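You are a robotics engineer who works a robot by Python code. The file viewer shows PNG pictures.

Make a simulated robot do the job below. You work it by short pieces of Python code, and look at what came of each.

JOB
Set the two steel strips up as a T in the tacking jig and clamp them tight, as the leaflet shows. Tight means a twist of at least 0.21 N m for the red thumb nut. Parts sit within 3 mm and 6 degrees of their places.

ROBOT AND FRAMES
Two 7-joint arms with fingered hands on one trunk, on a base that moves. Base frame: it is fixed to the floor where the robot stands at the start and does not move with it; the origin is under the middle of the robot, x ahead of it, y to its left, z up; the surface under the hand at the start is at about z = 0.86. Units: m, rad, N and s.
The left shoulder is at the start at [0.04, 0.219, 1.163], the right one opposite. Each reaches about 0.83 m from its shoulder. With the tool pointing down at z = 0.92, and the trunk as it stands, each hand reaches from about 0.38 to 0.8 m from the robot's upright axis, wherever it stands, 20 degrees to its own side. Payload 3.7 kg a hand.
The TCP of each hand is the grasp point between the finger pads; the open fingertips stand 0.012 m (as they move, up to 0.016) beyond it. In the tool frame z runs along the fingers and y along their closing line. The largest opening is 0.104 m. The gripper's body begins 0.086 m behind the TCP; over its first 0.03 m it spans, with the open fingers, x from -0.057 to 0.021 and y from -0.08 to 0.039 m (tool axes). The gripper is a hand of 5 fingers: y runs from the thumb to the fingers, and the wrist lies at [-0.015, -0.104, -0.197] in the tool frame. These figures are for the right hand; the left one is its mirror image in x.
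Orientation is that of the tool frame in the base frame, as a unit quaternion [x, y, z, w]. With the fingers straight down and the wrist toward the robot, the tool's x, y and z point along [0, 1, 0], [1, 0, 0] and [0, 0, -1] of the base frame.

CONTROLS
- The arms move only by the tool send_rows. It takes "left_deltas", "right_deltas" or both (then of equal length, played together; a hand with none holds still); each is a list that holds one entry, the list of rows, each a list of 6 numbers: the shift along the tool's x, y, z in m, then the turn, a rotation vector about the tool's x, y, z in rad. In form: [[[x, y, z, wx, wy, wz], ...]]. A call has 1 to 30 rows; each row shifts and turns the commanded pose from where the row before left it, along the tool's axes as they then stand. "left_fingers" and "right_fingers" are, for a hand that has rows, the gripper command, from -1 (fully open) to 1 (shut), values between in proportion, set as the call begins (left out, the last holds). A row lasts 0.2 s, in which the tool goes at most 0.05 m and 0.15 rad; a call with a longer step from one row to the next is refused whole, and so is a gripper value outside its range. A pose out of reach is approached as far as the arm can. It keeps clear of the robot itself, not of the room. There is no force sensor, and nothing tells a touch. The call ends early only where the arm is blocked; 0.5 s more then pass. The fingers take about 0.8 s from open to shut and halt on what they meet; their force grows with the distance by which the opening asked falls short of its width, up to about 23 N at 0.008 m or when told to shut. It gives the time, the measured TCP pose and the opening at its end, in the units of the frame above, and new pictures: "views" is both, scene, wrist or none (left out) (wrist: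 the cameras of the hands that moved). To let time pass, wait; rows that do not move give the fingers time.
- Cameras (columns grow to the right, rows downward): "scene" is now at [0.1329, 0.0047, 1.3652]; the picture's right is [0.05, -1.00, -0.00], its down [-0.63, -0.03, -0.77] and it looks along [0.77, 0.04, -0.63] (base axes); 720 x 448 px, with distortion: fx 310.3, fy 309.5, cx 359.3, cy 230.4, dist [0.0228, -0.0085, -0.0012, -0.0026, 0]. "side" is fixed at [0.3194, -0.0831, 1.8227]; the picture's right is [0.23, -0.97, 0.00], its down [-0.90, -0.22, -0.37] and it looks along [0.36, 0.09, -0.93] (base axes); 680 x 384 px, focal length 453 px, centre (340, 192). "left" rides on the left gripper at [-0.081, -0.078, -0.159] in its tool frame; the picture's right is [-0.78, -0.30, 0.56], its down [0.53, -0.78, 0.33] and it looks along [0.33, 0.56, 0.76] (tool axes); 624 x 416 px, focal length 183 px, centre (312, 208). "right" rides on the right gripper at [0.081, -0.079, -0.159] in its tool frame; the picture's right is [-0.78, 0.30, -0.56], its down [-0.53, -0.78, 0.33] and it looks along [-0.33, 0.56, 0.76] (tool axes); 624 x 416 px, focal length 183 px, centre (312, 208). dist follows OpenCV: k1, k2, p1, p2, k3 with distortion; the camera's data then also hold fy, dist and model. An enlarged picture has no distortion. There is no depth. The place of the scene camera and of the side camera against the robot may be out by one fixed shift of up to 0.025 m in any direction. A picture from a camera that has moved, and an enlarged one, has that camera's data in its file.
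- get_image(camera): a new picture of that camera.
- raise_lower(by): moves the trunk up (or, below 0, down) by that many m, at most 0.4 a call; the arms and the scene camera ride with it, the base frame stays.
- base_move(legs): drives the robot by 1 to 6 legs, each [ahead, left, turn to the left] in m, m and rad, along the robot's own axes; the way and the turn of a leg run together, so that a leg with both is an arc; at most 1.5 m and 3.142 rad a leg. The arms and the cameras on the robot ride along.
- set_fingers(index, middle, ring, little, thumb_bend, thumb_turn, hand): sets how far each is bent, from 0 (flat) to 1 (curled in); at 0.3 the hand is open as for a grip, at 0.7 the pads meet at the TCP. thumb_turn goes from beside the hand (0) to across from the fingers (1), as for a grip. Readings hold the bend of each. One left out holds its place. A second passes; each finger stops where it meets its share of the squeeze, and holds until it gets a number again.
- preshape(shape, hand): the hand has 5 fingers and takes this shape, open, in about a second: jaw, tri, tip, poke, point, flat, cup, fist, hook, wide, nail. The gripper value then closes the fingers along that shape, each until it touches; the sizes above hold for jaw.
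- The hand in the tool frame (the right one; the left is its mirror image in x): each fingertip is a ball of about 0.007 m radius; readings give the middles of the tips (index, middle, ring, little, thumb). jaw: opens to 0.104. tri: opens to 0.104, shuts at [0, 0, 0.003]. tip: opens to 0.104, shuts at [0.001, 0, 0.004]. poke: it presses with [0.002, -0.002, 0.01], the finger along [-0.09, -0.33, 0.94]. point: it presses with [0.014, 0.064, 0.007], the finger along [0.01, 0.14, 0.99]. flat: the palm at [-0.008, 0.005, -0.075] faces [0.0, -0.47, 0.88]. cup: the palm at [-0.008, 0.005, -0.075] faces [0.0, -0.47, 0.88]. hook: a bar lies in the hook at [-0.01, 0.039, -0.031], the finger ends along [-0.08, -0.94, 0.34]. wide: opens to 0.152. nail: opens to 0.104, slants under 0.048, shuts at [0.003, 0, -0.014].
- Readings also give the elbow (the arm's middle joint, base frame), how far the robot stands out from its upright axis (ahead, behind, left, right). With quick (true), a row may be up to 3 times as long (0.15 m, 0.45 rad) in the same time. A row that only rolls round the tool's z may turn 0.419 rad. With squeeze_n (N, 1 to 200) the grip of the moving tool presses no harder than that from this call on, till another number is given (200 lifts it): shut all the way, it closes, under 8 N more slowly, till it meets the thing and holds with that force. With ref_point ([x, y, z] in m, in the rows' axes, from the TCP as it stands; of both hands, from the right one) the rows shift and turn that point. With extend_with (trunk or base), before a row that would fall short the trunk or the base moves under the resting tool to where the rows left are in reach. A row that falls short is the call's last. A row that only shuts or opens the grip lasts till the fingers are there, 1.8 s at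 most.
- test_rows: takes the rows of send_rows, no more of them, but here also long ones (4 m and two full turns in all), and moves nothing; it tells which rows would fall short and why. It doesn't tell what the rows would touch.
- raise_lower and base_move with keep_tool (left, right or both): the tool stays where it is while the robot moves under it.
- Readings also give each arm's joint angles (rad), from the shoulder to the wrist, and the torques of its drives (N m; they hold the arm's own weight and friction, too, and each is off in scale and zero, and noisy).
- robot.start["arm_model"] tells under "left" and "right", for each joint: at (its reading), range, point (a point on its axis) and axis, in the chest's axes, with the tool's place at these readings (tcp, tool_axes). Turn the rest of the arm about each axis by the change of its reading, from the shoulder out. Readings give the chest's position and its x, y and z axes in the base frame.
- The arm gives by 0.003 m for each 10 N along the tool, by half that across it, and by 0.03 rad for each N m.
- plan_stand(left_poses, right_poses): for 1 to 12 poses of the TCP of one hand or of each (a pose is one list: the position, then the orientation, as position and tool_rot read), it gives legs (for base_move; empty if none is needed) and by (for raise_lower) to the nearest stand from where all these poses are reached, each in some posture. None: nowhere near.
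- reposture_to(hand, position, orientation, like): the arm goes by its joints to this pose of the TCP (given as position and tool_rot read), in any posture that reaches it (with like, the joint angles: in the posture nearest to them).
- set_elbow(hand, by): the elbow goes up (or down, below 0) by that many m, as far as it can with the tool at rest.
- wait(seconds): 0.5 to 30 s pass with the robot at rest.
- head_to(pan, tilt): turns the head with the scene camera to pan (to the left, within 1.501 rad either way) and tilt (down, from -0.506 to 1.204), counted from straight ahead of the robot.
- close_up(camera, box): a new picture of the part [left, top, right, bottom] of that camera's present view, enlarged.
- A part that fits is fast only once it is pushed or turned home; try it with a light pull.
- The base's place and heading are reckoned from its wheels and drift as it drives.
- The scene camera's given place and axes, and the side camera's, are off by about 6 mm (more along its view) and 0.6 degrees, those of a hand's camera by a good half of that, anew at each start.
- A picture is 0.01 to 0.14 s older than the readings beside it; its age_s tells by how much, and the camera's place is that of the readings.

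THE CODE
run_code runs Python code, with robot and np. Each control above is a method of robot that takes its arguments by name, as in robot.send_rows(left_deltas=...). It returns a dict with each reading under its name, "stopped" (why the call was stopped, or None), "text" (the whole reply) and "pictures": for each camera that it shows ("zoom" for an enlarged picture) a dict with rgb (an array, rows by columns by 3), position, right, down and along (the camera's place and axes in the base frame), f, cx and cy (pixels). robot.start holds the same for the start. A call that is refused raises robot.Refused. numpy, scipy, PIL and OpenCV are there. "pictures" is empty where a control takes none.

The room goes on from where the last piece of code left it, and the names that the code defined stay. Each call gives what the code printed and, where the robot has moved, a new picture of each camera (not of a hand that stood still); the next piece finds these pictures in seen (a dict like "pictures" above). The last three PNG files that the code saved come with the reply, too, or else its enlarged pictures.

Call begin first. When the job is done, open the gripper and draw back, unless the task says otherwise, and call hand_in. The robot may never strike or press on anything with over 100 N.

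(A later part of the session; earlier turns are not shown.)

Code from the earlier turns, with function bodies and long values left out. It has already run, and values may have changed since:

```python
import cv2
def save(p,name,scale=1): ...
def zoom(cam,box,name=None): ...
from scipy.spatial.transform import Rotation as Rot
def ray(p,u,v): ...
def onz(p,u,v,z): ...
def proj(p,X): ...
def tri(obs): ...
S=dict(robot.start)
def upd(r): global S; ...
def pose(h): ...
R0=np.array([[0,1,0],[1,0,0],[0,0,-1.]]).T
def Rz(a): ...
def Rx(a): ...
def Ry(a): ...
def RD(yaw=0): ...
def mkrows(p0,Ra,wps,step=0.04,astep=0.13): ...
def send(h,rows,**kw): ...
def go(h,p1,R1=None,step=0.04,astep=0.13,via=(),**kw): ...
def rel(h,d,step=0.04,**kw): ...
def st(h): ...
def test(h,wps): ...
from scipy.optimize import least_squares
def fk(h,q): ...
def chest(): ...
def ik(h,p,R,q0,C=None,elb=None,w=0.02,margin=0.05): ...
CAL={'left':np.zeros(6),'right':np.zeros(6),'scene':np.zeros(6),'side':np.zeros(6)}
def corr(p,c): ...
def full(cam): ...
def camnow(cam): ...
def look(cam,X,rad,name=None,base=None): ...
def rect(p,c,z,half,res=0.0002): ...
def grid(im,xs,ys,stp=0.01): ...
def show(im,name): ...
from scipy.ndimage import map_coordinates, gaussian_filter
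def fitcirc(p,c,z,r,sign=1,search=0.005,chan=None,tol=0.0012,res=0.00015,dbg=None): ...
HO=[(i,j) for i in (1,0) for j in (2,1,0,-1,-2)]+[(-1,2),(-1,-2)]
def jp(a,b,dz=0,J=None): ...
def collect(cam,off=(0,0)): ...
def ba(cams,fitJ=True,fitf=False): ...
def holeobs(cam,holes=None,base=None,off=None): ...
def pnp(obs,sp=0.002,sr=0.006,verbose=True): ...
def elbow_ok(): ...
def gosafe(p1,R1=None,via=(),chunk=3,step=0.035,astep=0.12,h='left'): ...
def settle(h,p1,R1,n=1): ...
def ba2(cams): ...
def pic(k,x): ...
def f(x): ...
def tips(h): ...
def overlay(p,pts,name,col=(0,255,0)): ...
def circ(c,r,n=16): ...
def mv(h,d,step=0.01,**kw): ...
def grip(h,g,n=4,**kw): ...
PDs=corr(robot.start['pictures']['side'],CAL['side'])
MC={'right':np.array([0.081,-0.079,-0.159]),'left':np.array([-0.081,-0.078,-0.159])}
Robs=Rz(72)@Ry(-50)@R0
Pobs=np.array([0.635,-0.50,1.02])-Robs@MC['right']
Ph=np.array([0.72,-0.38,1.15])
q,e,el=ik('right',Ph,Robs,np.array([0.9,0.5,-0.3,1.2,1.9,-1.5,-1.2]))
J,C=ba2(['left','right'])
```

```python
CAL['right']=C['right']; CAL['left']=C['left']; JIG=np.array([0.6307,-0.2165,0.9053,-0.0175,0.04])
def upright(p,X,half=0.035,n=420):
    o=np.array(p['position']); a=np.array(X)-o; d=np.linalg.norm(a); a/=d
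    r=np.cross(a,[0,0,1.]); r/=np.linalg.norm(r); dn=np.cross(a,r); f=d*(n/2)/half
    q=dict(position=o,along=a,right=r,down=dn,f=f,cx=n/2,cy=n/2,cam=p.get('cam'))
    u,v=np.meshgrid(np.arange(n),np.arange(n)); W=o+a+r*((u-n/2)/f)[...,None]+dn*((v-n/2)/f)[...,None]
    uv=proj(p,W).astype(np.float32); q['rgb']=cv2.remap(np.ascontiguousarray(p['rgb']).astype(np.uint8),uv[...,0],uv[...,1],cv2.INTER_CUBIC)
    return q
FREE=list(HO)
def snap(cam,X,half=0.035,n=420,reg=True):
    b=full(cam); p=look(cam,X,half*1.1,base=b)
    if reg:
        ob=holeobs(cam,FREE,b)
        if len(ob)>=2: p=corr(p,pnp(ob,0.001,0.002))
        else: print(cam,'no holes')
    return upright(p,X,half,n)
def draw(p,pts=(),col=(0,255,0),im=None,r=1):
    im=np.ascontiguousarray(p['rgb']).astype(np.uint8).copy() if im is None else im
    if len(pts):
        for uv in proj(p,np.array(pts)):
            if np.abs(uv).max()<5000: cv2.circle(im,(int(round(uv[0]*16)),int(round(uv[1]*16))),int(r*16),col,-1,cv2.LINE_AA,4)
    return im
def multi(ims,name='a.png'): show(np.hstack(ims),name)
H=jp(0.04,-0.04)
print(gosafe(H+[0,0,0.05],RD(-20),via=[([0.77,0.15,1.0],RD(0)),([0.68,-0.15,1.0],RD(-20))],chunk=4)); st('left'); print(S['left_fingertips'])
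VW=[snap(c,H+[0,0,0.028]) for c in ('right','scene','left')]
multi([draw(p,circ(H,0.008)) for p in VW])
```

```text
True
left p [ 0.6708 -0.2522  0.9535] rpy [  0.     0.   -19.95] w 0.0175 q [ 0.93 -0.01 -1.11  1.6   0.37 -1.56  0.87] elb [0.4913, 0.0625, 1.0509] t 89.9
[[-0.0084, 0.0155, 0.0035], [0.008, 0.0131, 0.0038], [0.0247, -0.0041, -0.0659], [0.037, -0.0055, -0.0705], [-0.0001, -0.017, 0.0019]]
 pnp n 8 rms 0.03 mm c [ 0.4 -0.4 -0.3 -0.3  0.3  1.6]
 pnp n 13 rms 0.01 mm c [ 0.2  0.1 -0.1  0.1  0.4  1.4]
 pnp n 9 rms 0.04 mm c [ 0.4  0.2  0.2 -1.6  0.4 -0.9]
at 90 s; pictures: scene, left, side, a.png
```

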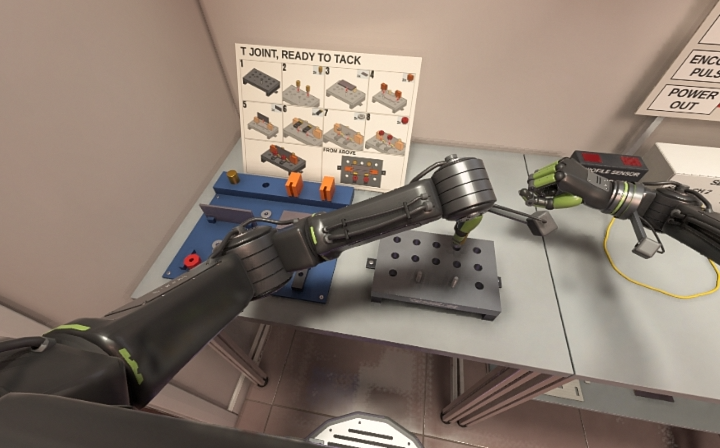

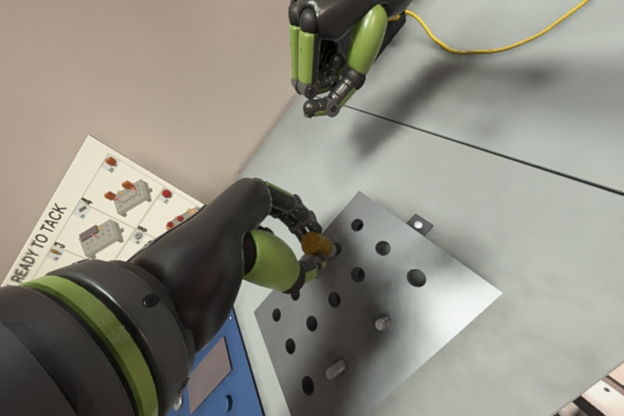

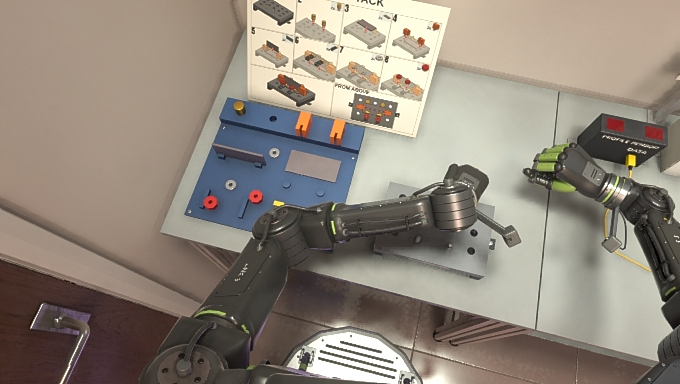

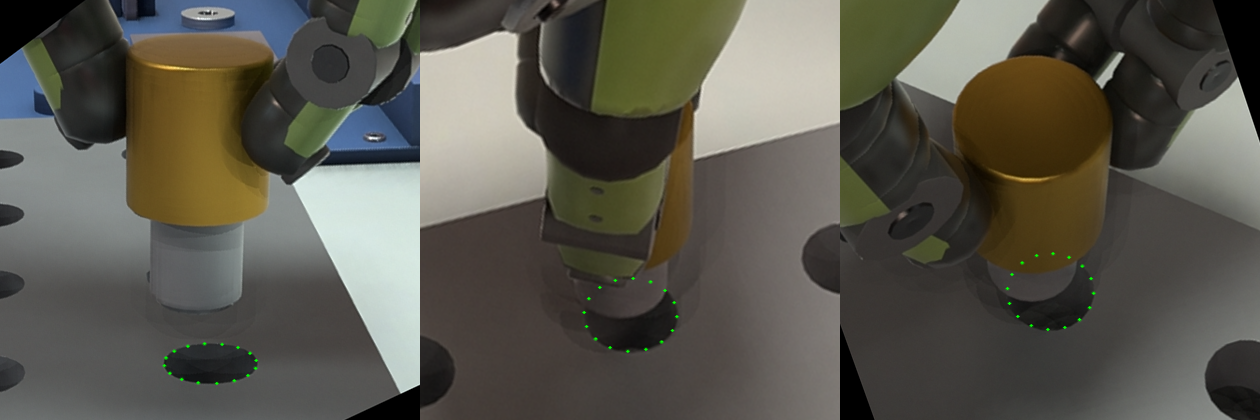

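```python
def inside(M,Q,eps=0.0002):
    m=np.zeros(Q.shape[:-1],bool)
    for s in M:
        if s[0]=='cyl': m|=(np.hypot(Q[...,0]-s[1],Q[...,1]-s[2])<s[3]-eps)&(Q[...,2]>s[4]+eps)&(Q[...,2]<s[5]-eps)
        if s[0]=='box': m|=(Q[...,0]>s[1]+eps)&(Q[...,0]<s[2]-eps)&(Q[...,1]>s[3]+eps)&(Q[...,1]<s[4]-eps)&(Q[...,2]>s[5]+eps)&(Q[...,2]<s[6]-eps)
    return m
def samples(M,o,ds=0.0015):
    P=[];T=[]
    def seg(a,b):
        a=np.array(a,float);b=np.array(b,float);L=np.linalg.norm(b-a);n=max(1,int(L/ds))
        for t in (np.arange(n)+0.5)/n: P.append(a+(b-a)*t);T.append((b-a)/L)
    def cir(x,y,r,z):
        for a in np.linspace(0,2*np.pi,max(16,int(2*np.pi*r/ds)),endpoint=False): P.append([x+r*np.cos(a),y+r*np.sin(a),z]);T.append([-np.sin(a),np.cos(a),0])
    for s in M:
        if s[0]=='cyl':
            _,x,y,r,z0,z1=s; cir(x,y,r,z0);cir(x,y,r,z1); d=np.hypot(o[0]-x,o[1]-y); a0=np.arctan2(o[1]-y,o[0]-x)
            if d>r:
                for a in (a0+np.arccos(r/d),a0-np.arccos(r/d)): seg([x+r*np.cos(a),y+r*np.sin(a),z0],[x+r*np.cos(a),y+r*np.sin(a),z1])
        if s[0]=='cir': cir(*s[1:])
        if s[0]=='seg': seg(s[1],s[2])
        if s[0]=='box' and len(s)==7:
            _,x0,x1,y0,y1,z0,z1=s
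            for y in (y0,y1):
                for z in (z0,z1): seg([x0,y,z],[x1,y,z])
            for x in (x0,x1):
                for z in (z0,z1): seg([x,y0,z],[x,y1,z])
                for y in (y0,y1): seg([x,y,z0],[x,y,z1])
    P=np.array(P);T=np.array(T); D=o-P;D/=np.linalg.norm(D,axis=1)[:,None]
    vis=~inside(M,P[:,None]+D[:,None]*np.arange(0.0003,0.07,0.0005)[None,:,None]).any(1)
    return P[vis],T[vis]
def fingermask(X,o,h='left',rad=0.0085):
    """True where a finger (rough capsules) hides X from o"""
    P,R=pose(h); ft=np.array(S[h+'_fingertips']); hid=np.zeros(len(X),bool)
    D=o-X;D/=np.linalg.norm(D,axis=1)[:,None]
    for k,t in enumerate(ft):
        if t[2]<-0.03: continue
        sg=-1 if k==4 else 1
        for d,rr in [((0,0,0),rad),((0,sg*0.006,-0.006),rad),((0,sg*0.012,-0.014),rad+0.002),((0,sg*0.017,-0.024),rad+0.003),((0,sg*0.021,-0.036),rad+0.004)]:
            c=P+R@(t+np.array(d)); w=c-X; s=(w*D).sum(1); hid|=(s>0.002)&(np.linalg.norm(w-D*s[:,None],axis=1)<rr)
    return hid
def fitmodel(M,P,R,views,rng=(0.003,0.002,0.0012,0.0008,0.0005),sr=0.05,sp=0.004,fingers=True,name='a.png',extra=(),lockyaw=False,zmin=None,occ=None):
    P=np.array(P,float);P0=P.copy();Rr0=R.copy()
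    G=[gaussian_filter(np.log(p['rgb'].astype(float)+20),(0.9,0.9,0)) for p in views]
    for rg in rng:
        dat=[]
        for p,g in zip(views,G):
            Q,T=samples(M,R.T@(p['position']-P)); X=Q@R.T+P
            keep=np.ones(len(X),bool)
            if fingers: keep&=~fingermask(X,p['position'])
            if zmin is not None: keep&=X[:,2]>zmin
            if occ is not None:
                D=p['position']-X;D/=np.linalg.norm(D,axis=1)[:,None]; W=X[:,None]+D[:,None]*np.arange(0.0005,0.1,0.001)[None,:,None]
                keep&=~inside(occ,(W-jp(0,0))@Rz(np.degrees(JIG[3]))).any(1)
            uv=proj(p,X); n=p['rgb'].shape; keep&=(uv[:,0]>8)&(uv[:,0]<n[1]-8)&(uv[:,1]>8)&(uv[:,1]<n[0]-8)
            Q,T,X,uv=Q[keep],T[keep],X[keep],uv[keep]
            if len(Q)==0: dat.append(None); continue
            t=proj(p,X+T@R.T*1e-4)-uv; t/=np.linalg.norm(t,axis=1)[:,None]+1e-12; nn=np.c_[-t[:,1],t[:,0]]
            mpp=np.linalg.norm(P-p['position'])/p['f']; ss=np.arange(-rg/mpp-1,rg/mpp+1.01,0.5)
            prof=0
            for k in (-2,0,2):
                W=uv[:,None]+nn[:,None]*ss[None,:,None]+t[:,None]*k
                prof=prof+np.stack([map_coordinates(g[...,c],[W[...,1],W[...,0]],order=1,mode='nearest') for c in range(3)],-1)/3
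            gr=np.linalg.norm(np.gradient(prof,axis=1),axis=-1)*2
            pk=np.zeros_like(gr); pk[:,1:-1]=gr[:,1:-1]*((gr[:,1:-1]>=gr[:,:-2])&(gr[:,1:-1]>=gr[:,2:]))
            sc=np.minimum(pk,0.15)*np.exp(-0.5*(ss*mpp/(rg*0.8))**2); k=sc.argmax(1); w=np.clip(pk[np.arange(len(k)),k]/0.08,0,1)*(pk[np.arange(len(k)),k]>0.02)
            dat.append((p,Q,uv+nn*ss[k][:,None],nn,w,mpp))
        fs=max(rg/4,0.00015)
        def f(x,raw=False):
            Rn=Rot.from_rotvec(x[3:]).as_matrix()@R; e=[]
            for d in dat:
                if d is None: continue
                p,Q,m,nn,w,mpp=d; r=((proj(p,Q@Rn.T+P+x[:3])-m)*nn).sum(1)*mpp
                e.append(r[w>0.3] if raw else w*np.sign(r)*np.sqrt(np.log1p((r/fs)**2)))
            if raw: return e
            rv=Rot.from_matrix(Rn@Rr0.T).as_rotvec()
            return np.concatenate(e+[(P+x[:3]-P0)/sp,rv/np.array([sr,sr,0.001 if lockyaw else sr])])
        s=least_squares(f,np.zeros(6),x_scale=[1e-3]*3+[0.03]*3,max_nfev=30); e=f(s.x,True)
        P=P+s.x[:3];R=Rot.from_rotvec(s.x[3:]).as_matrix()@R
    print(' fit inliers',[(int((np.abs(r)<0.00025).sum()),len(r)) for r in e],'P',P,'rpy',Rot.from_matrix(R).as_euler('xyz',degrees=True).round(2))
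    if name:
        ims=[]
        for p,d in zip(views,dat):
            im=draw(p,extra,(0,200,255)); 
            if d is not None: im=draw(p,d[1]@R.T+P,(0,255,0),im,0.8)
            ims.append(im)
        multi(ims,name)
    return P,R
PIN=[('cyl',0,0,0.012,0,0.026),('cyl',0,0,0.0077,-0.015,0)]
Pt,Rt=pose('left')
P,R=fitmodel(PIN,Pt+[-0.002,0,-0.02],np.eye(3),VW,lockyaw=True,extra=circ(H,0.008)); print('off',(P-H)*1000)
```

```text
fit inliers [(91, 123), (43, 53), (64, 99)] P [ 0.6681 -0.2549  0.9341] rpy [-0.24  1.26 -0.  ]
off [-1.8883  2.3364 28.8   ]
at 90 s; pictures: a.png
```

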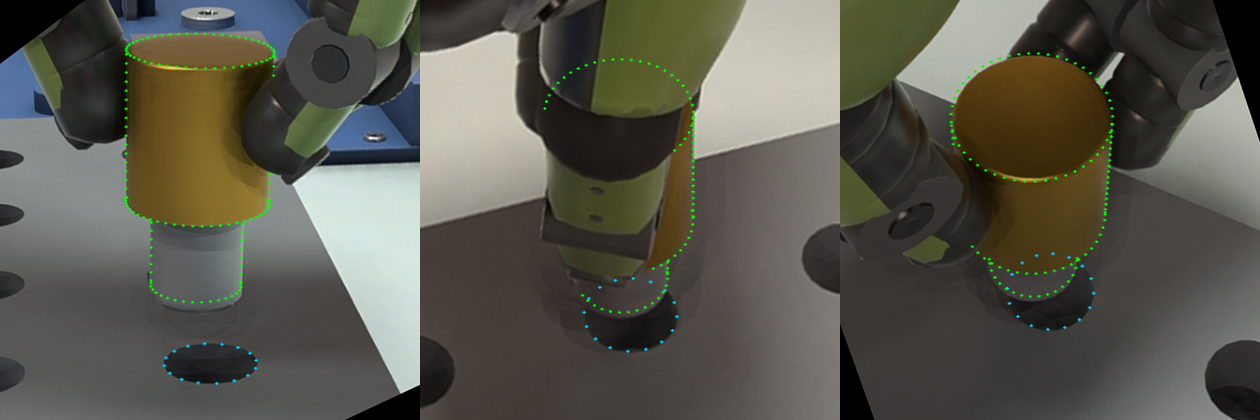

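```python
PIN=[('cyl',0,0,0.012,0,0.026),('cyl',0,0,0.0077,-0.0162,0)]
def bring(P,R,P1,R1,step=0.005,h='left',via=()):
    Pt,Rt=pose(h); dR=R1@R.T
    return go(h,P1+dR@(Pt-P),dR@Rt,step=step,astep=0.06,via=[(v+dR@(Pt-P),dR@Rt) for v in via])
def views(X,cams=('right','scene','left'),half=0.035): return [snap(c,X,half) for c in cams]
P1=H+[0,0,0.0185]; bring(P,R,P1,np.eye(3))
VW=views(H+[0,0,0.02]); P,R=fitmodel(PIN,P1,np.eye(3),VW,lockyaw=True,extra=circ(H,0.008)); print('off',(P-H)*1000,'tip',(P+R@[0,0,-0.016]-H)*1000)
```

```text
pnp n 7 rms 0.04 mm c [ 0.3 -0.5 -0.2 -0.6  0.8  1.2]
 pnp n 12 rms 0.01 mm c [ 0.1  0.1 -0.1  0.1  0.5  1.4]
 pnp n 10 rms 0.03 mm c [ 1.1  0.6  0.6 -1.3  0.8 -0.1]
 fit inliers [(102, 130), (35, 57), (74, 104)] P [ 0.6706 -0.2586  0.9247] rpy [-0.21  0.73 -0.  ]
off [ 0.5902 -1.4106 19.4364] tip [ 0.3857 -1.4681  3.4378]
at 91 s; pictures: scene, left, side, a.png
```

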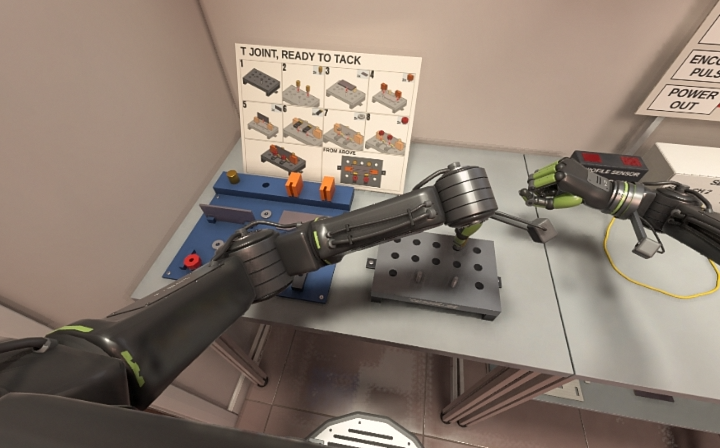

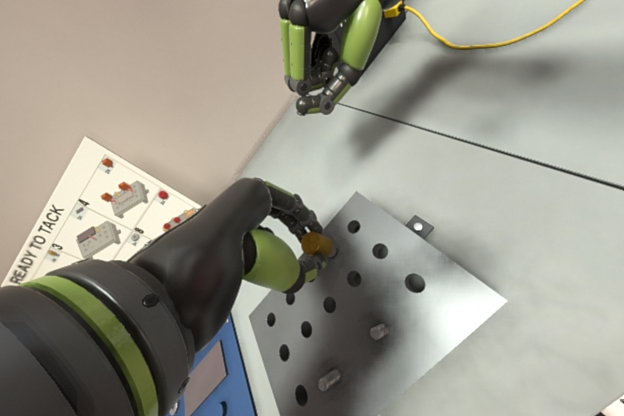

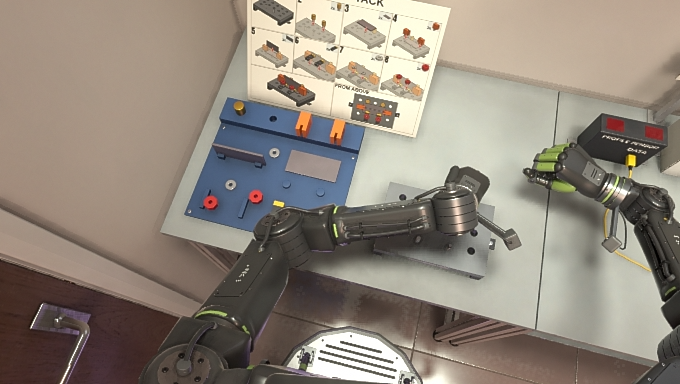

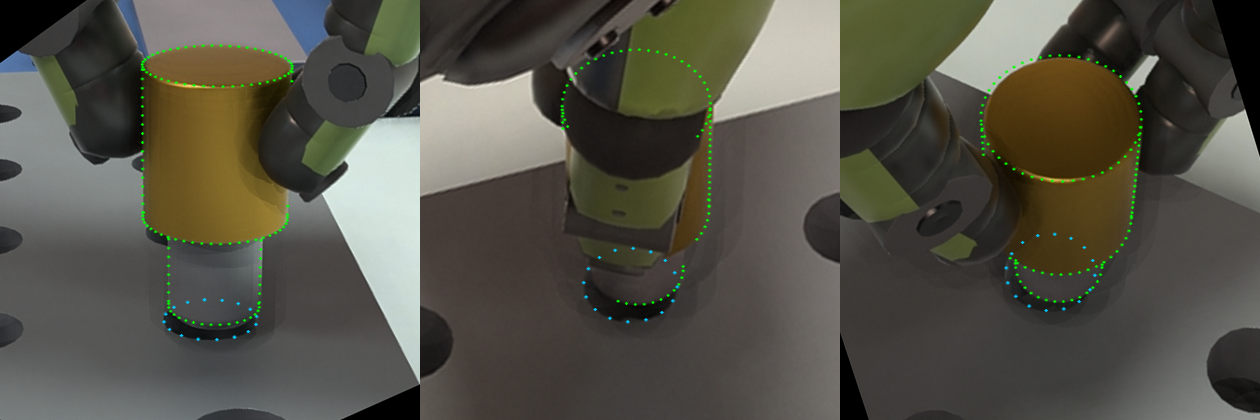

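```python
import contextlib, io
def quiet(fn,*a,**k):
    with contextlib.redirect_stdout(io.StringIO()): return fn(*a,**k)
def nudge(d,h='left',hold=2,step=0.004):
    p,R=pose(h); d=np.array(d,float); n=max(1,int(np.ceil(np.linalg.norm(d)/step-1e-9)))
    return send(h,[[float(v) for v in np.r_[R.T@d/n,0,0,0]]]*n+[[0.]*6]*hold)
def meas(M,P,R,X,half=0.035,cams=('right','scene','left'),**kw):
    global VW
    VW=quiet(views,X,cams,half); return fitmodel(M,P,R,VW,**kw)
for i in range(4):
    e=H+[0,0,0.002]-(P+R@[0,0,-0.016])
    if np.linalg.norm(e[:2])<0.0002: break
    nudge(e); P,R=meas(PIN,P+e,R,H+[0,0,0.02],lockyaw=True,extra=circ(H,0.008)); print('cmd',e*1000,'tip',(P+R@[0,0,-0.016]-H)*1000)
```

```text
fit inliers [(112, 132), (42, 61), (69, 107)] P [ 0.6705 -0.2578  0.9229] rpy [0.05 1.52 0.  ]
cmd [-0.3857  1.4681 -1.4378] tip [ 0.1041 -0.5449  1.5878]
 fit inliers [(115, 132), (57, 64), (71, 107)] P [ 0.6704 -0.2569  0.9232] rpy [-0.08  1.38  0.  ]
cmd [-0.1041  0.5449  0.4122] tip [-0.023   0.2723  1.9158]
 fit inliers [(111, 132), (40, 64), (73, 107)] P [ 0.6704 -0.2572  0.9233] rpy [-0.42  1.42 -0.01]
cmd [ 0.023  -0.2723  0.0842] tip [-0.0367 -0.0906  2.0543]
at 93 s; pictures: scene, side, a.png
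```

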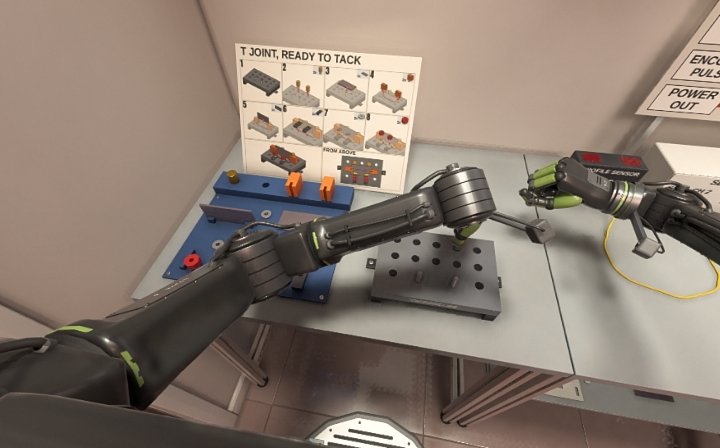

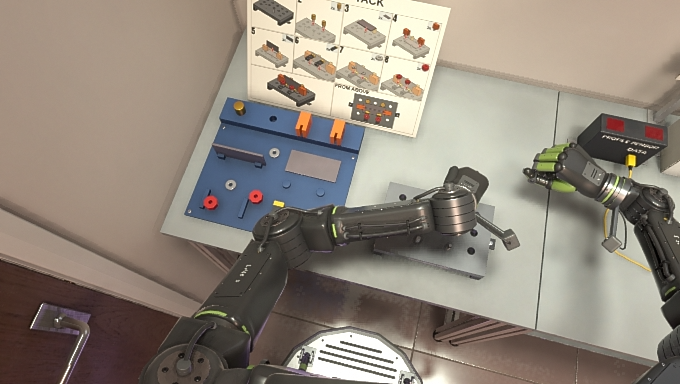

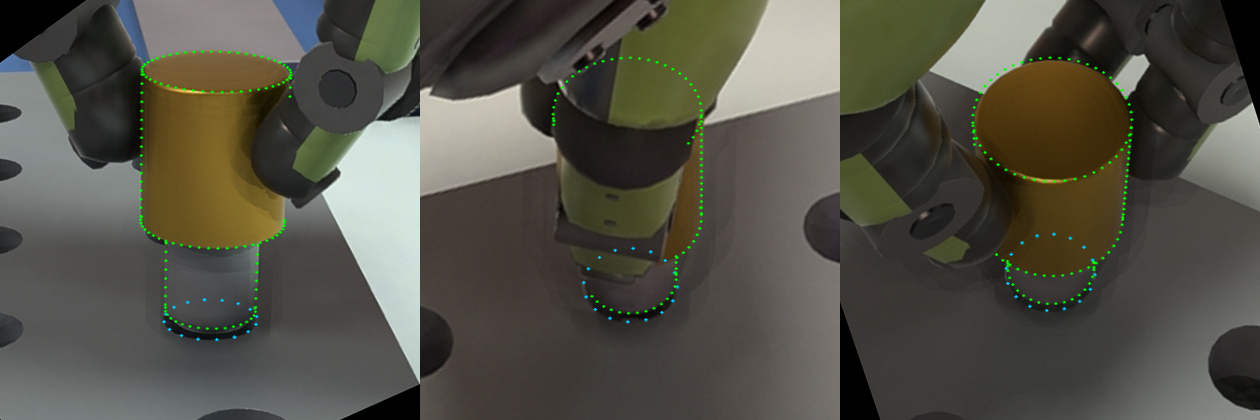

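```python
nudge([-0.0001,0,-0.008],step=0.002); P,R=meas(PIN,P+[0,0,-0.008],R,H+[0,0,0.02],lockyaw=True,extra=circ(H,0.008),zmin=JIG[2]); print('off',(P-H)*1000); st('left')
```

```text
fit inliers [(91, 106), (24, 33), (59, 87)] P [ 0.6705 -0.2579  0.9152] rpy [1.4  0.84 0.03]
off [ 0.5137 -0.7353  9.912 ]
left p [ 0.6723 -0.2579  0.9346] rpy [  0.87  -0.75 -19.8 ] w 0.0173 q [ 0.91 -0.02 -1.14  1.57  0.32 -1.51  0.88] elb [0.4845, 0.061, 1.0446] t 94.5
at 95 s; pictures: scene, left, side, a.png
```

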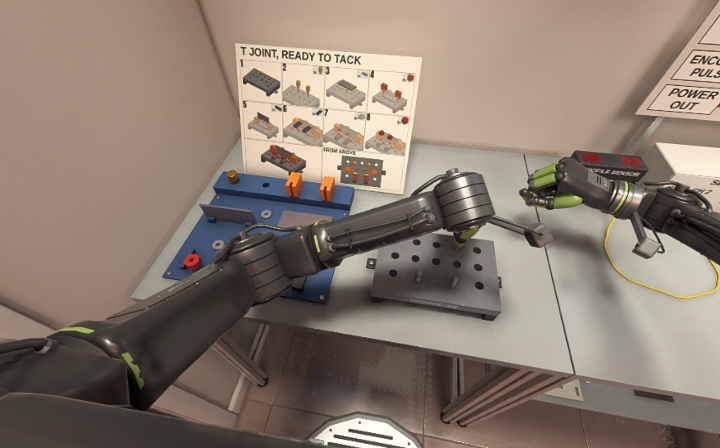

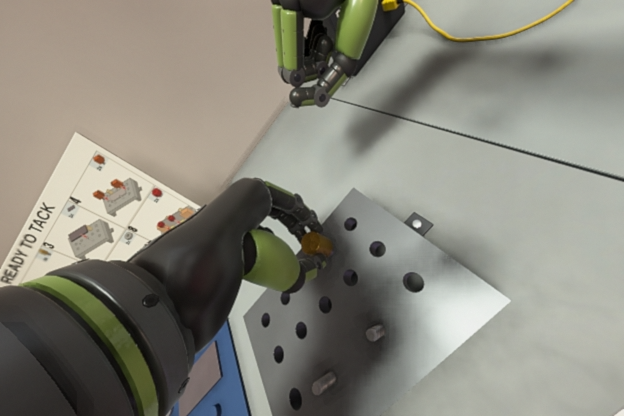

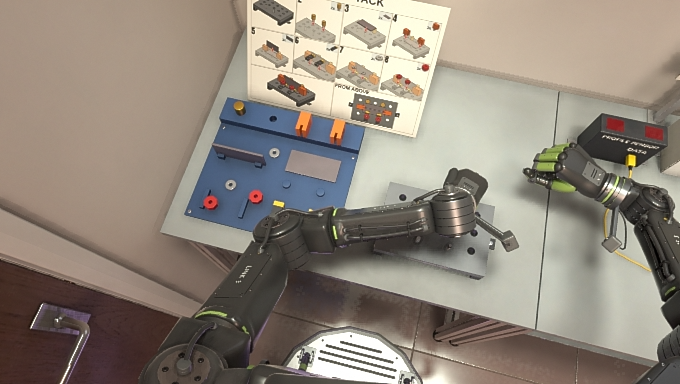

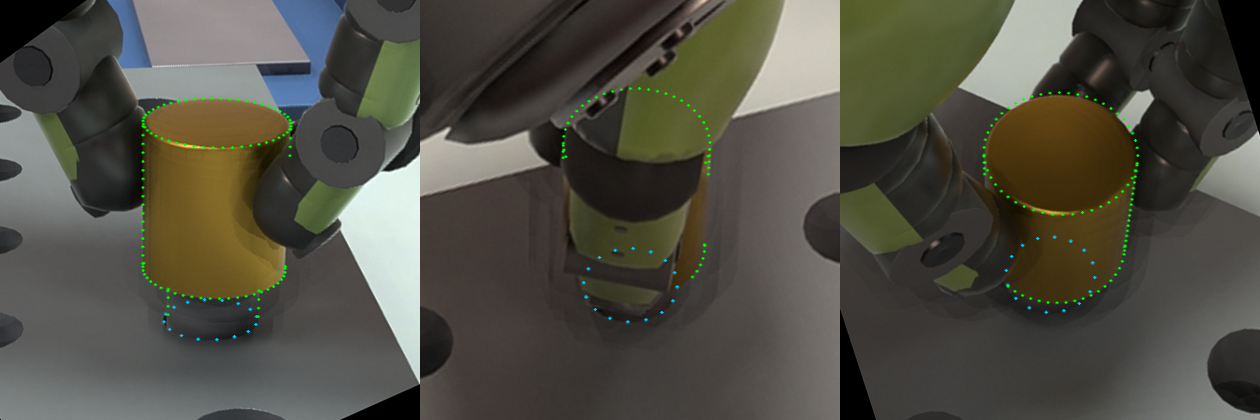

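```python
nudge([-0.0005,0.0008,-0.0115],step=0.002); P,R=meas(PIN,H,R,H+[0,0,0.015],lockyaw=True,extra=circ(H,0.012),zmin=JIG[2]-0.0005); print('off',(P-H)*1000); st('left')
```

```text
fit inliers [(82, 100), (41, 48), (60, 91)] P [ 0.6704 -0.2576  0.9054] rpy [0.1  1.34 0.  ]
off [ 0.4226 -0.3588  0.1069]
left p [ 0.6737 -0.2557  0.9246] rpy [  0.65  -0.87 -20.05] w 0.0173 q [ 0.89 -0.01 -1.15  1.56  0.31 -1.49  0.88] elb [0.4821, 0.0612, 1.042] t 96.2
at 96 s; pictures: scene, left, side, a.png
```

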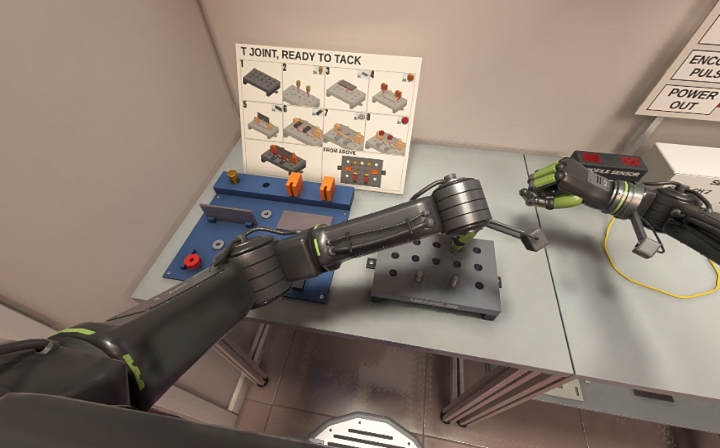

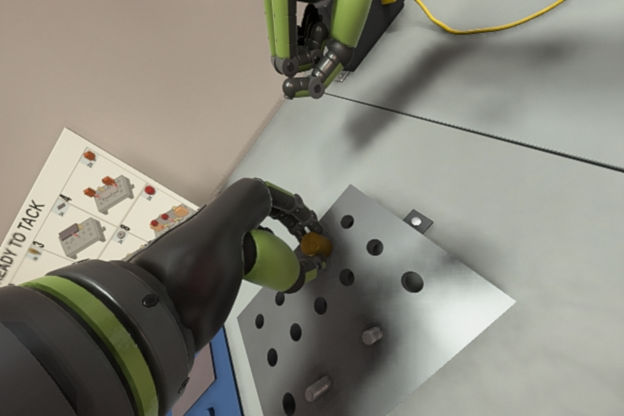

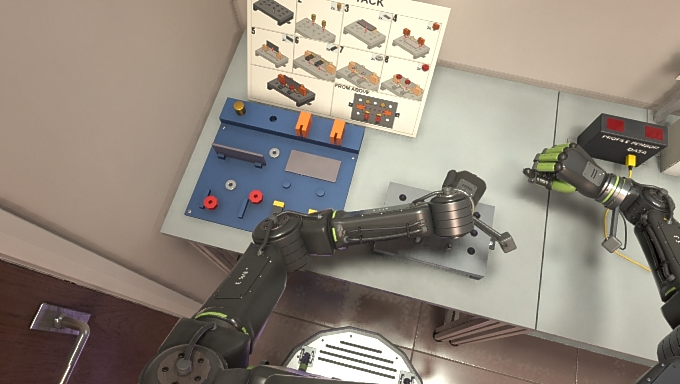

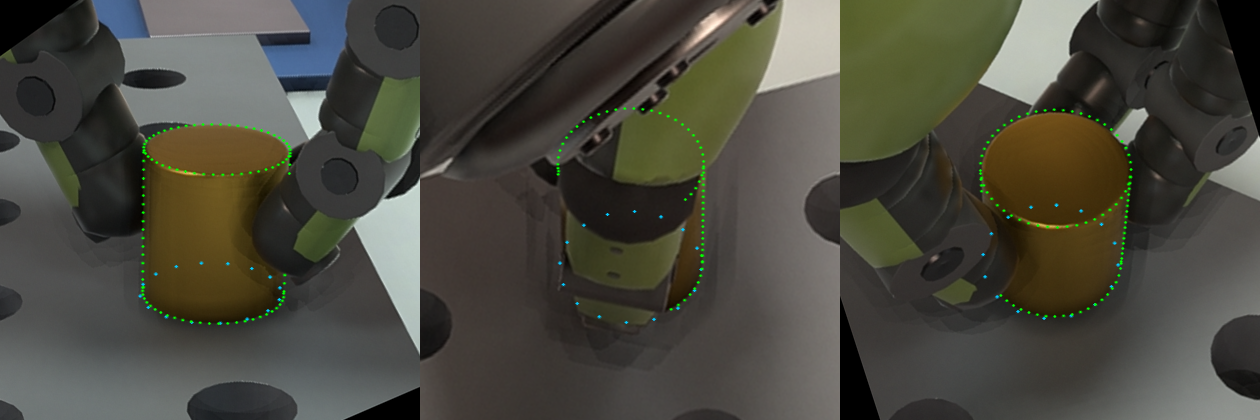

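```python
grip('left',0.15,4); mv('left',[0,0,0.05],step=0.015); FREE.remove((1,-1))
P,R=meas(PIN,H,np.eye(3),H+[0,0,0.015],lockyaw=True,zmin=JIG[2]-0.0005,name=None); print('off',(P-H)*1000)
print(gosafe([0.76,0.15,0.99],RD(5),via=[([0.68,-0.15,0.995],RD(-15))],chunk=4)); st('left')
if S['left_elbow'][1]>0.2: upd(robot.set_elbow(hand='left',by=-0.02)); st('left')
print(gosafe([0.803,0.276,0.94],RD(15),via=[([0.80,0.27,0.98],RD(15))],chunk=2)); st('left')
Q=np.array([0.8037,0.276,0.886]); VW=[snap(c,Q+[0,0,0.015],reg=False) for c in ('left','scene')]
P,R=fitmodel(PIN[:1],Q,np.eye(3),VW,lockyaw=True,sr=0.005)
```

```text
fit inliers [(81, 112), (60, 73), (87, 111)] P [ 0.6703 -0.2575  0.9053] rpy [-0.1   0.04 -0.  ]
off [ 0.3338 -0.3341  0.0186]
elbow out [0.419, 0.2983, 1.0963]
  -> [0.4196, 0.2718, 1.0592]
True
left p [0.7586 0.1515 0.9921] rpy [-0.09 -0.24  4.78] w 0.0443 q [ 0.76  0.7  -0.5   1.72  0.62 -1.5   0.55] elb [0.4157, 0.2832, 1.0624] t 105.5
left p [0.7587 0.1495 0.9897] rpy [-0.17 -0.16  4.78] w 0.0443 q [ 0.72  0.63 -0.4   1.72  0.56 -1.55  0.48] elb [0.4164, 0.2648, 1.0465] t 106.1
True
left p [0.8042 0.2782 0.9384] rpy [ 0.02  0.16 14.95] w 0.0443 q [ 0.74  0.67 -0.33  1.31  0.55 -1.29  0.35] elb [0.414, 0.2755, 1.0602] t 108.6
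 fit inliers [(91, 109), (23, 53)] P [0.8045 0.2777 0.8871] rpy [0.11 0.34 0.  ]
at 109 s; pictures: scene, left, side, a.png
```

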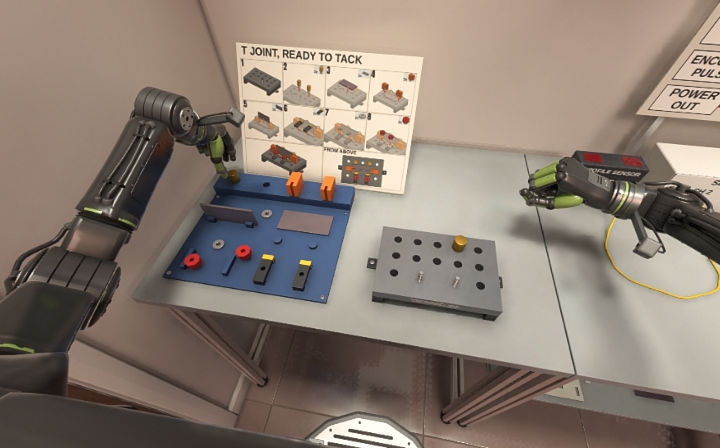

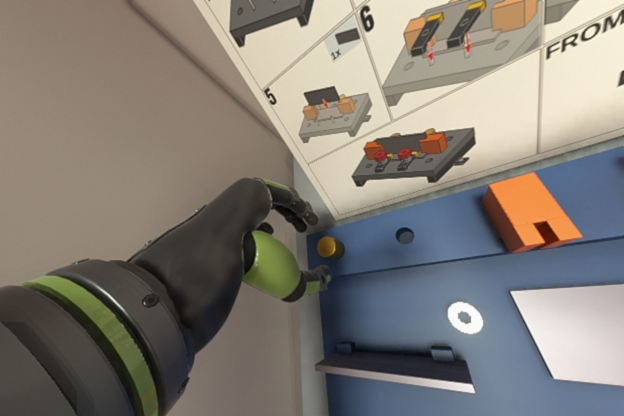

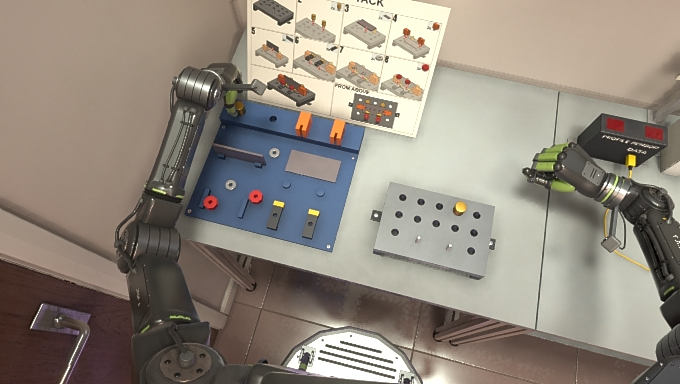

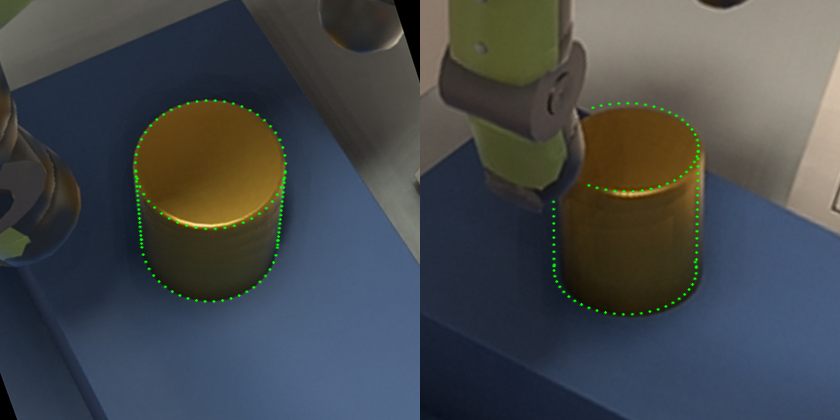

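```python
upd(robot.set_elbow(hand='left',by=-0.04)); st('left')
go('left',[0.8035,0.2772,0.906],RD(15),step=0.012); st('left')
grip('left',1.0,6,squeeze_n=12); print(S['left_fingertips'])
mv('left',[0,0,0.024],step=0.004); mv('left',[0,0,0.03],step=0.01); st('left'); print(S['left_fingertips'])
Pt,Rt=pose('left'); VW=[snap(c,Pt+[0,0,-0.012],reg=False) for c in ('left','scene')]
P,R=fitmodel(PIN,Pt+[0,0,-0.019],np.eye(3),VW,lockyaw=True)
```

```text
left p [0.8028 0.2775 0.9392] rpy [-0.07  0.09 14.95] w 0.0443 q [ 0.69  0.42  0.06  1.32  0.26 -1.4   0.08] elb [0.4327, 0.2142, 1.0191] t 109.7
left p [0.805  0.2777 0.9063] rpy [ 0.02  0.16 14.95] w 0.0443 q [ 0.66  0.4   0.05  1.26  0.26 -1.31  0.08] elb [0.4222, 0.2106, 1.0112] t 110.8
[[-0.0081, 0.0143, 0.0033], [0.0091, 0.0127, 0.0033], [0.0246, -0.0062, -0.0654], [0.0367, -0.0067, -0.0698], [0.0009, -0.0179, 0.0033]]
left p [0.8043 0.2766 0.9617] rpy [ 0.02  0.16 15.11] w 0.0152 q [ 0.73  0.42  0.04  1.33  0.26 -1.45  0.09] elb [0.4383, 0.2149, 1.0309] t 116.1
[[-0.0081, 0.0143, 0.0033], [0.009, 0.012, 0.0041], [0.0248, -0.0041, -0.0652], [0.0367, -0.0067, -0.0698], [0.0, -0.0161, 0.0024]]
 fit inliers [(75, 108), (66, 99)] P [0.8041 0.2757 0.9412] rpy [-1.2   1.7  -0.02]
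at 116 s; pictures: scene, left, side, a.png
```

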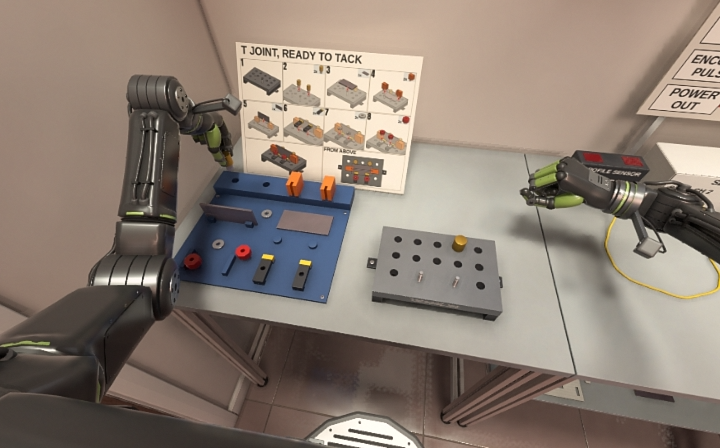

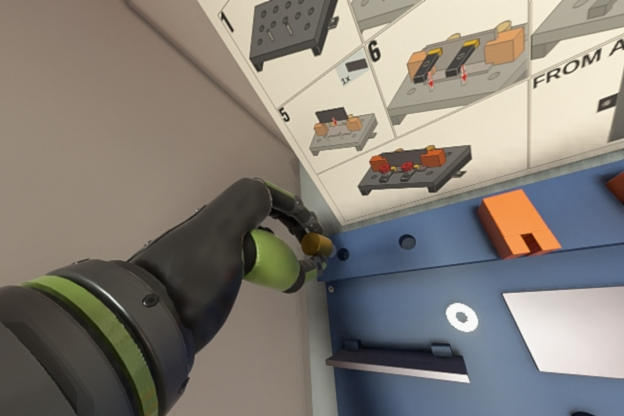

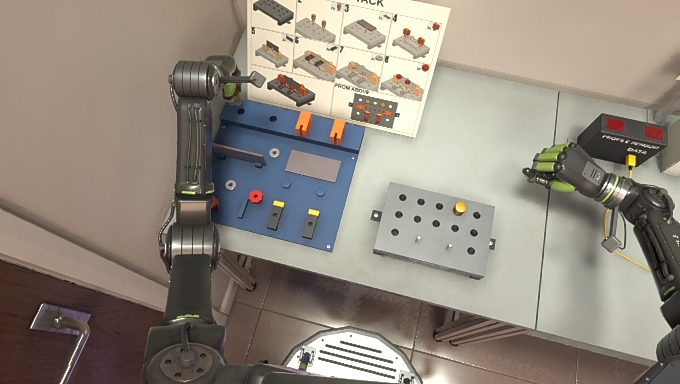

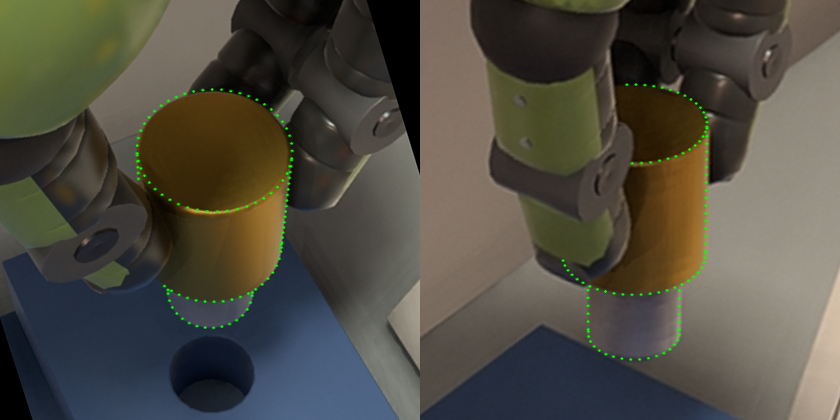

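```python
def inhand(P,R):
    Pt,Rt=pose('left'); return Rt.T@(P-Pt),Rt.T@R
def pred(IH):
    Pt,Rt=pose('left'); return Pt+Rt@IH[0],Rt@IH[1]
def untilt(R):
    z=R[:,2]; ax=np.cross(z,[0,0,1.]); s=np.linalg.norm(ax)
    return R if s<1e-9 else Rot.from_rotvec(ax/s*np.arcsin(s)).as_matrix()@R
IH=inhand(P,R); H=jp(0.04,0.04)
print(gosafe(H+[0,0,0.048],RD(-25),via=[([0.77,0.17,1.0],RD(0)),([0.69,-0.12,1.0],RD(-25))],chunk=4)); nudge([0,0,0]); st('left')
P,R=pred(IH); P,R=meas(PIN,P,R,H+[0,0,0.028],lockyaw=True,extra=circ(H,0.008),name='b.png'); print('off',(P-H)*1000)
P1=H+[0,0,0.020]; bring(P,R,P1,untilt(R)); nudge([0,0,0]); P,R=meas(PIN,P1,untilt(R),H+[0,0,0.02],lockyaw=True,extra=circ(H,0.008))
for i in range(4):
    e=H+[0,0,0.002]-(P+R@[0,0,-0.016])
    if np.linalg.norm(e[:2])<0.00025: break
    nudge(e); P,R=meas(PIN,P+e,R,H+[0,0,0.02],lockyaw=True,extra=circ(H,0.008)); print('cmd',e*1000,'tip',(P+R@[0,0,-0.016]-H)*1000)
```

```text
True
left p [ 0.6722 -0.18    0.9483] rpy [  0.13  -0.22 -24.75] w 0.0144 q [ 0.81  0.17 -0.95  1.79  0.4  -1.55  0.65] elb [0.4689, 0.1235, 1.0213] t 122.2
 fit inliers [(81, 121), (56, 71), (80, 101)] P [ 0.6687 -0.1807  0.9303] rpy [ -0.94   1.01 -39.88]
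off [-2.7343 -3.4521 24.9659]
 fit inliers [(91, 123), (59, 69), (78, 101)] P [ 0.6718 -0.1759  0.9254] rpy [  0.58  -0.19 -39.87]
 fit inliers [(97, 122), (59, 73), (74, 101)] P [ 0.6708 -0.1772  0.9246] rpy [  0.65  -0.11 -39.87]
cmd [-0.5768 -1.4009 -2.1177] tip [-0.4519  0.1031  3.3194]
 fit inliers [(93, 115), (58, 68), (76, 101)] P [ 0.6718 -0.1772  0.923 ] rpy [  0.61  -0.26 -39.87]
cmd [ 0.4519 -0.1031 -1.3194] tip [0.5863 0.1272 1.7011]
 fit inliers [(92, 117), (58, 67), (76, 104)] P [ 0.6717 -0.1773  0.9234] rpy [  0.66  -0.21 -39.87]
cmd [-0.5863 -0.1272  0.2989] tip [0.4887 0.0349 2.1509]
 fit inliers [(86, 118), (51, 70), (78, 101)] P [ 0.6707 -0.1777  0.924 ] rpy [  0.26  -0.29 -39.87]
cmd [-0.4887 -0.0349 -0.1509] tip [-0.6026 -0.4548  2.7146]
at 126 s; pictures: scene, left, side, b.png, a.png
```

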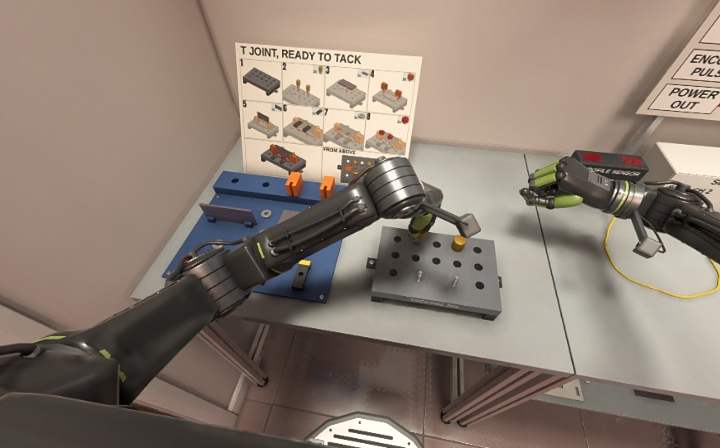

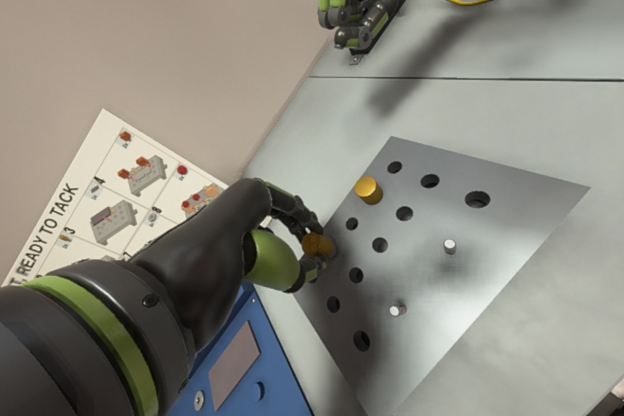

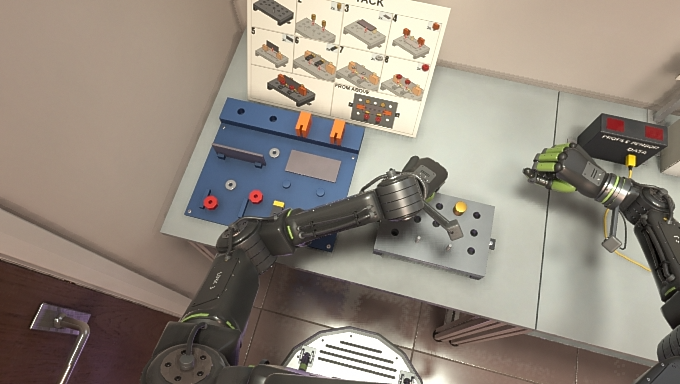

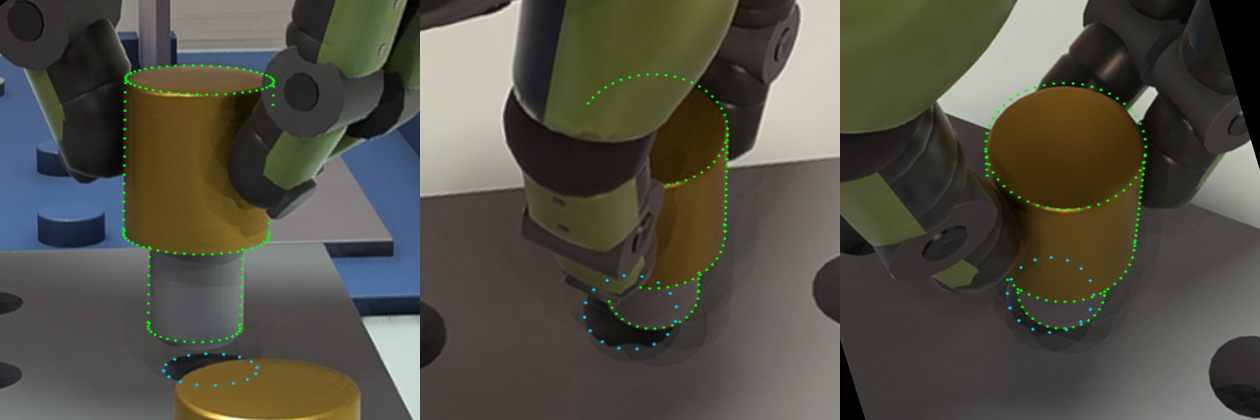

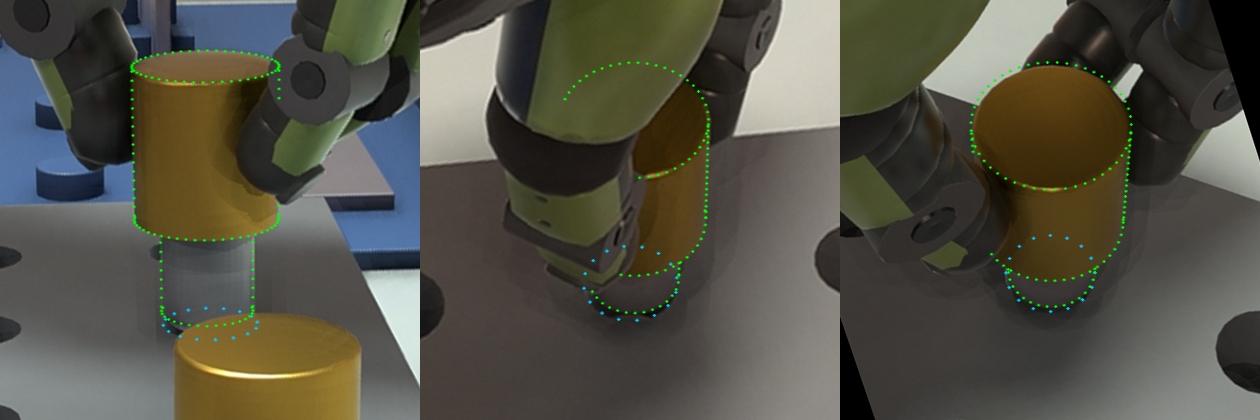

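```python
nudge([0.0002,0.0003,-0.007],step=0.002); P,R=meas(PIN,P+[0,0,-0.007],R,H+[0,0,0.02],lockyaw=True,zmin=JIG[2],name='b.png'); print('off',(P-H)*1000)
if P[2]-H[2]<0.0135:
    e=H-P; nudge([e[0]*.7,e[1]*.7,e[2]-0.0015],step=0.002); P,R=meas(PIN,H,R,H+[0,0,0.015],lockyaw=True,zmin=JIG[2]-0.0005); print('off',(P-H)*1000)
```

```text
fit inliers [(88, 101), (35, 51), (59, 87)] P [ 0.6714 -0.1773  0.9168] rpy [  0.24   0.26 -39.87]
off [ 0.0481 -0.1125 11.5387]
 fit inliers [(56, 76), (44, 53), (69, 91)] P [ 0.6718 -0.1768  0.9051] rpy [  0.11  -0.02 -39.87]
off [ 0.4285  0.3831 -0.2023]
at 130 s; pictures: scene, left, side, b.png, a.png
```

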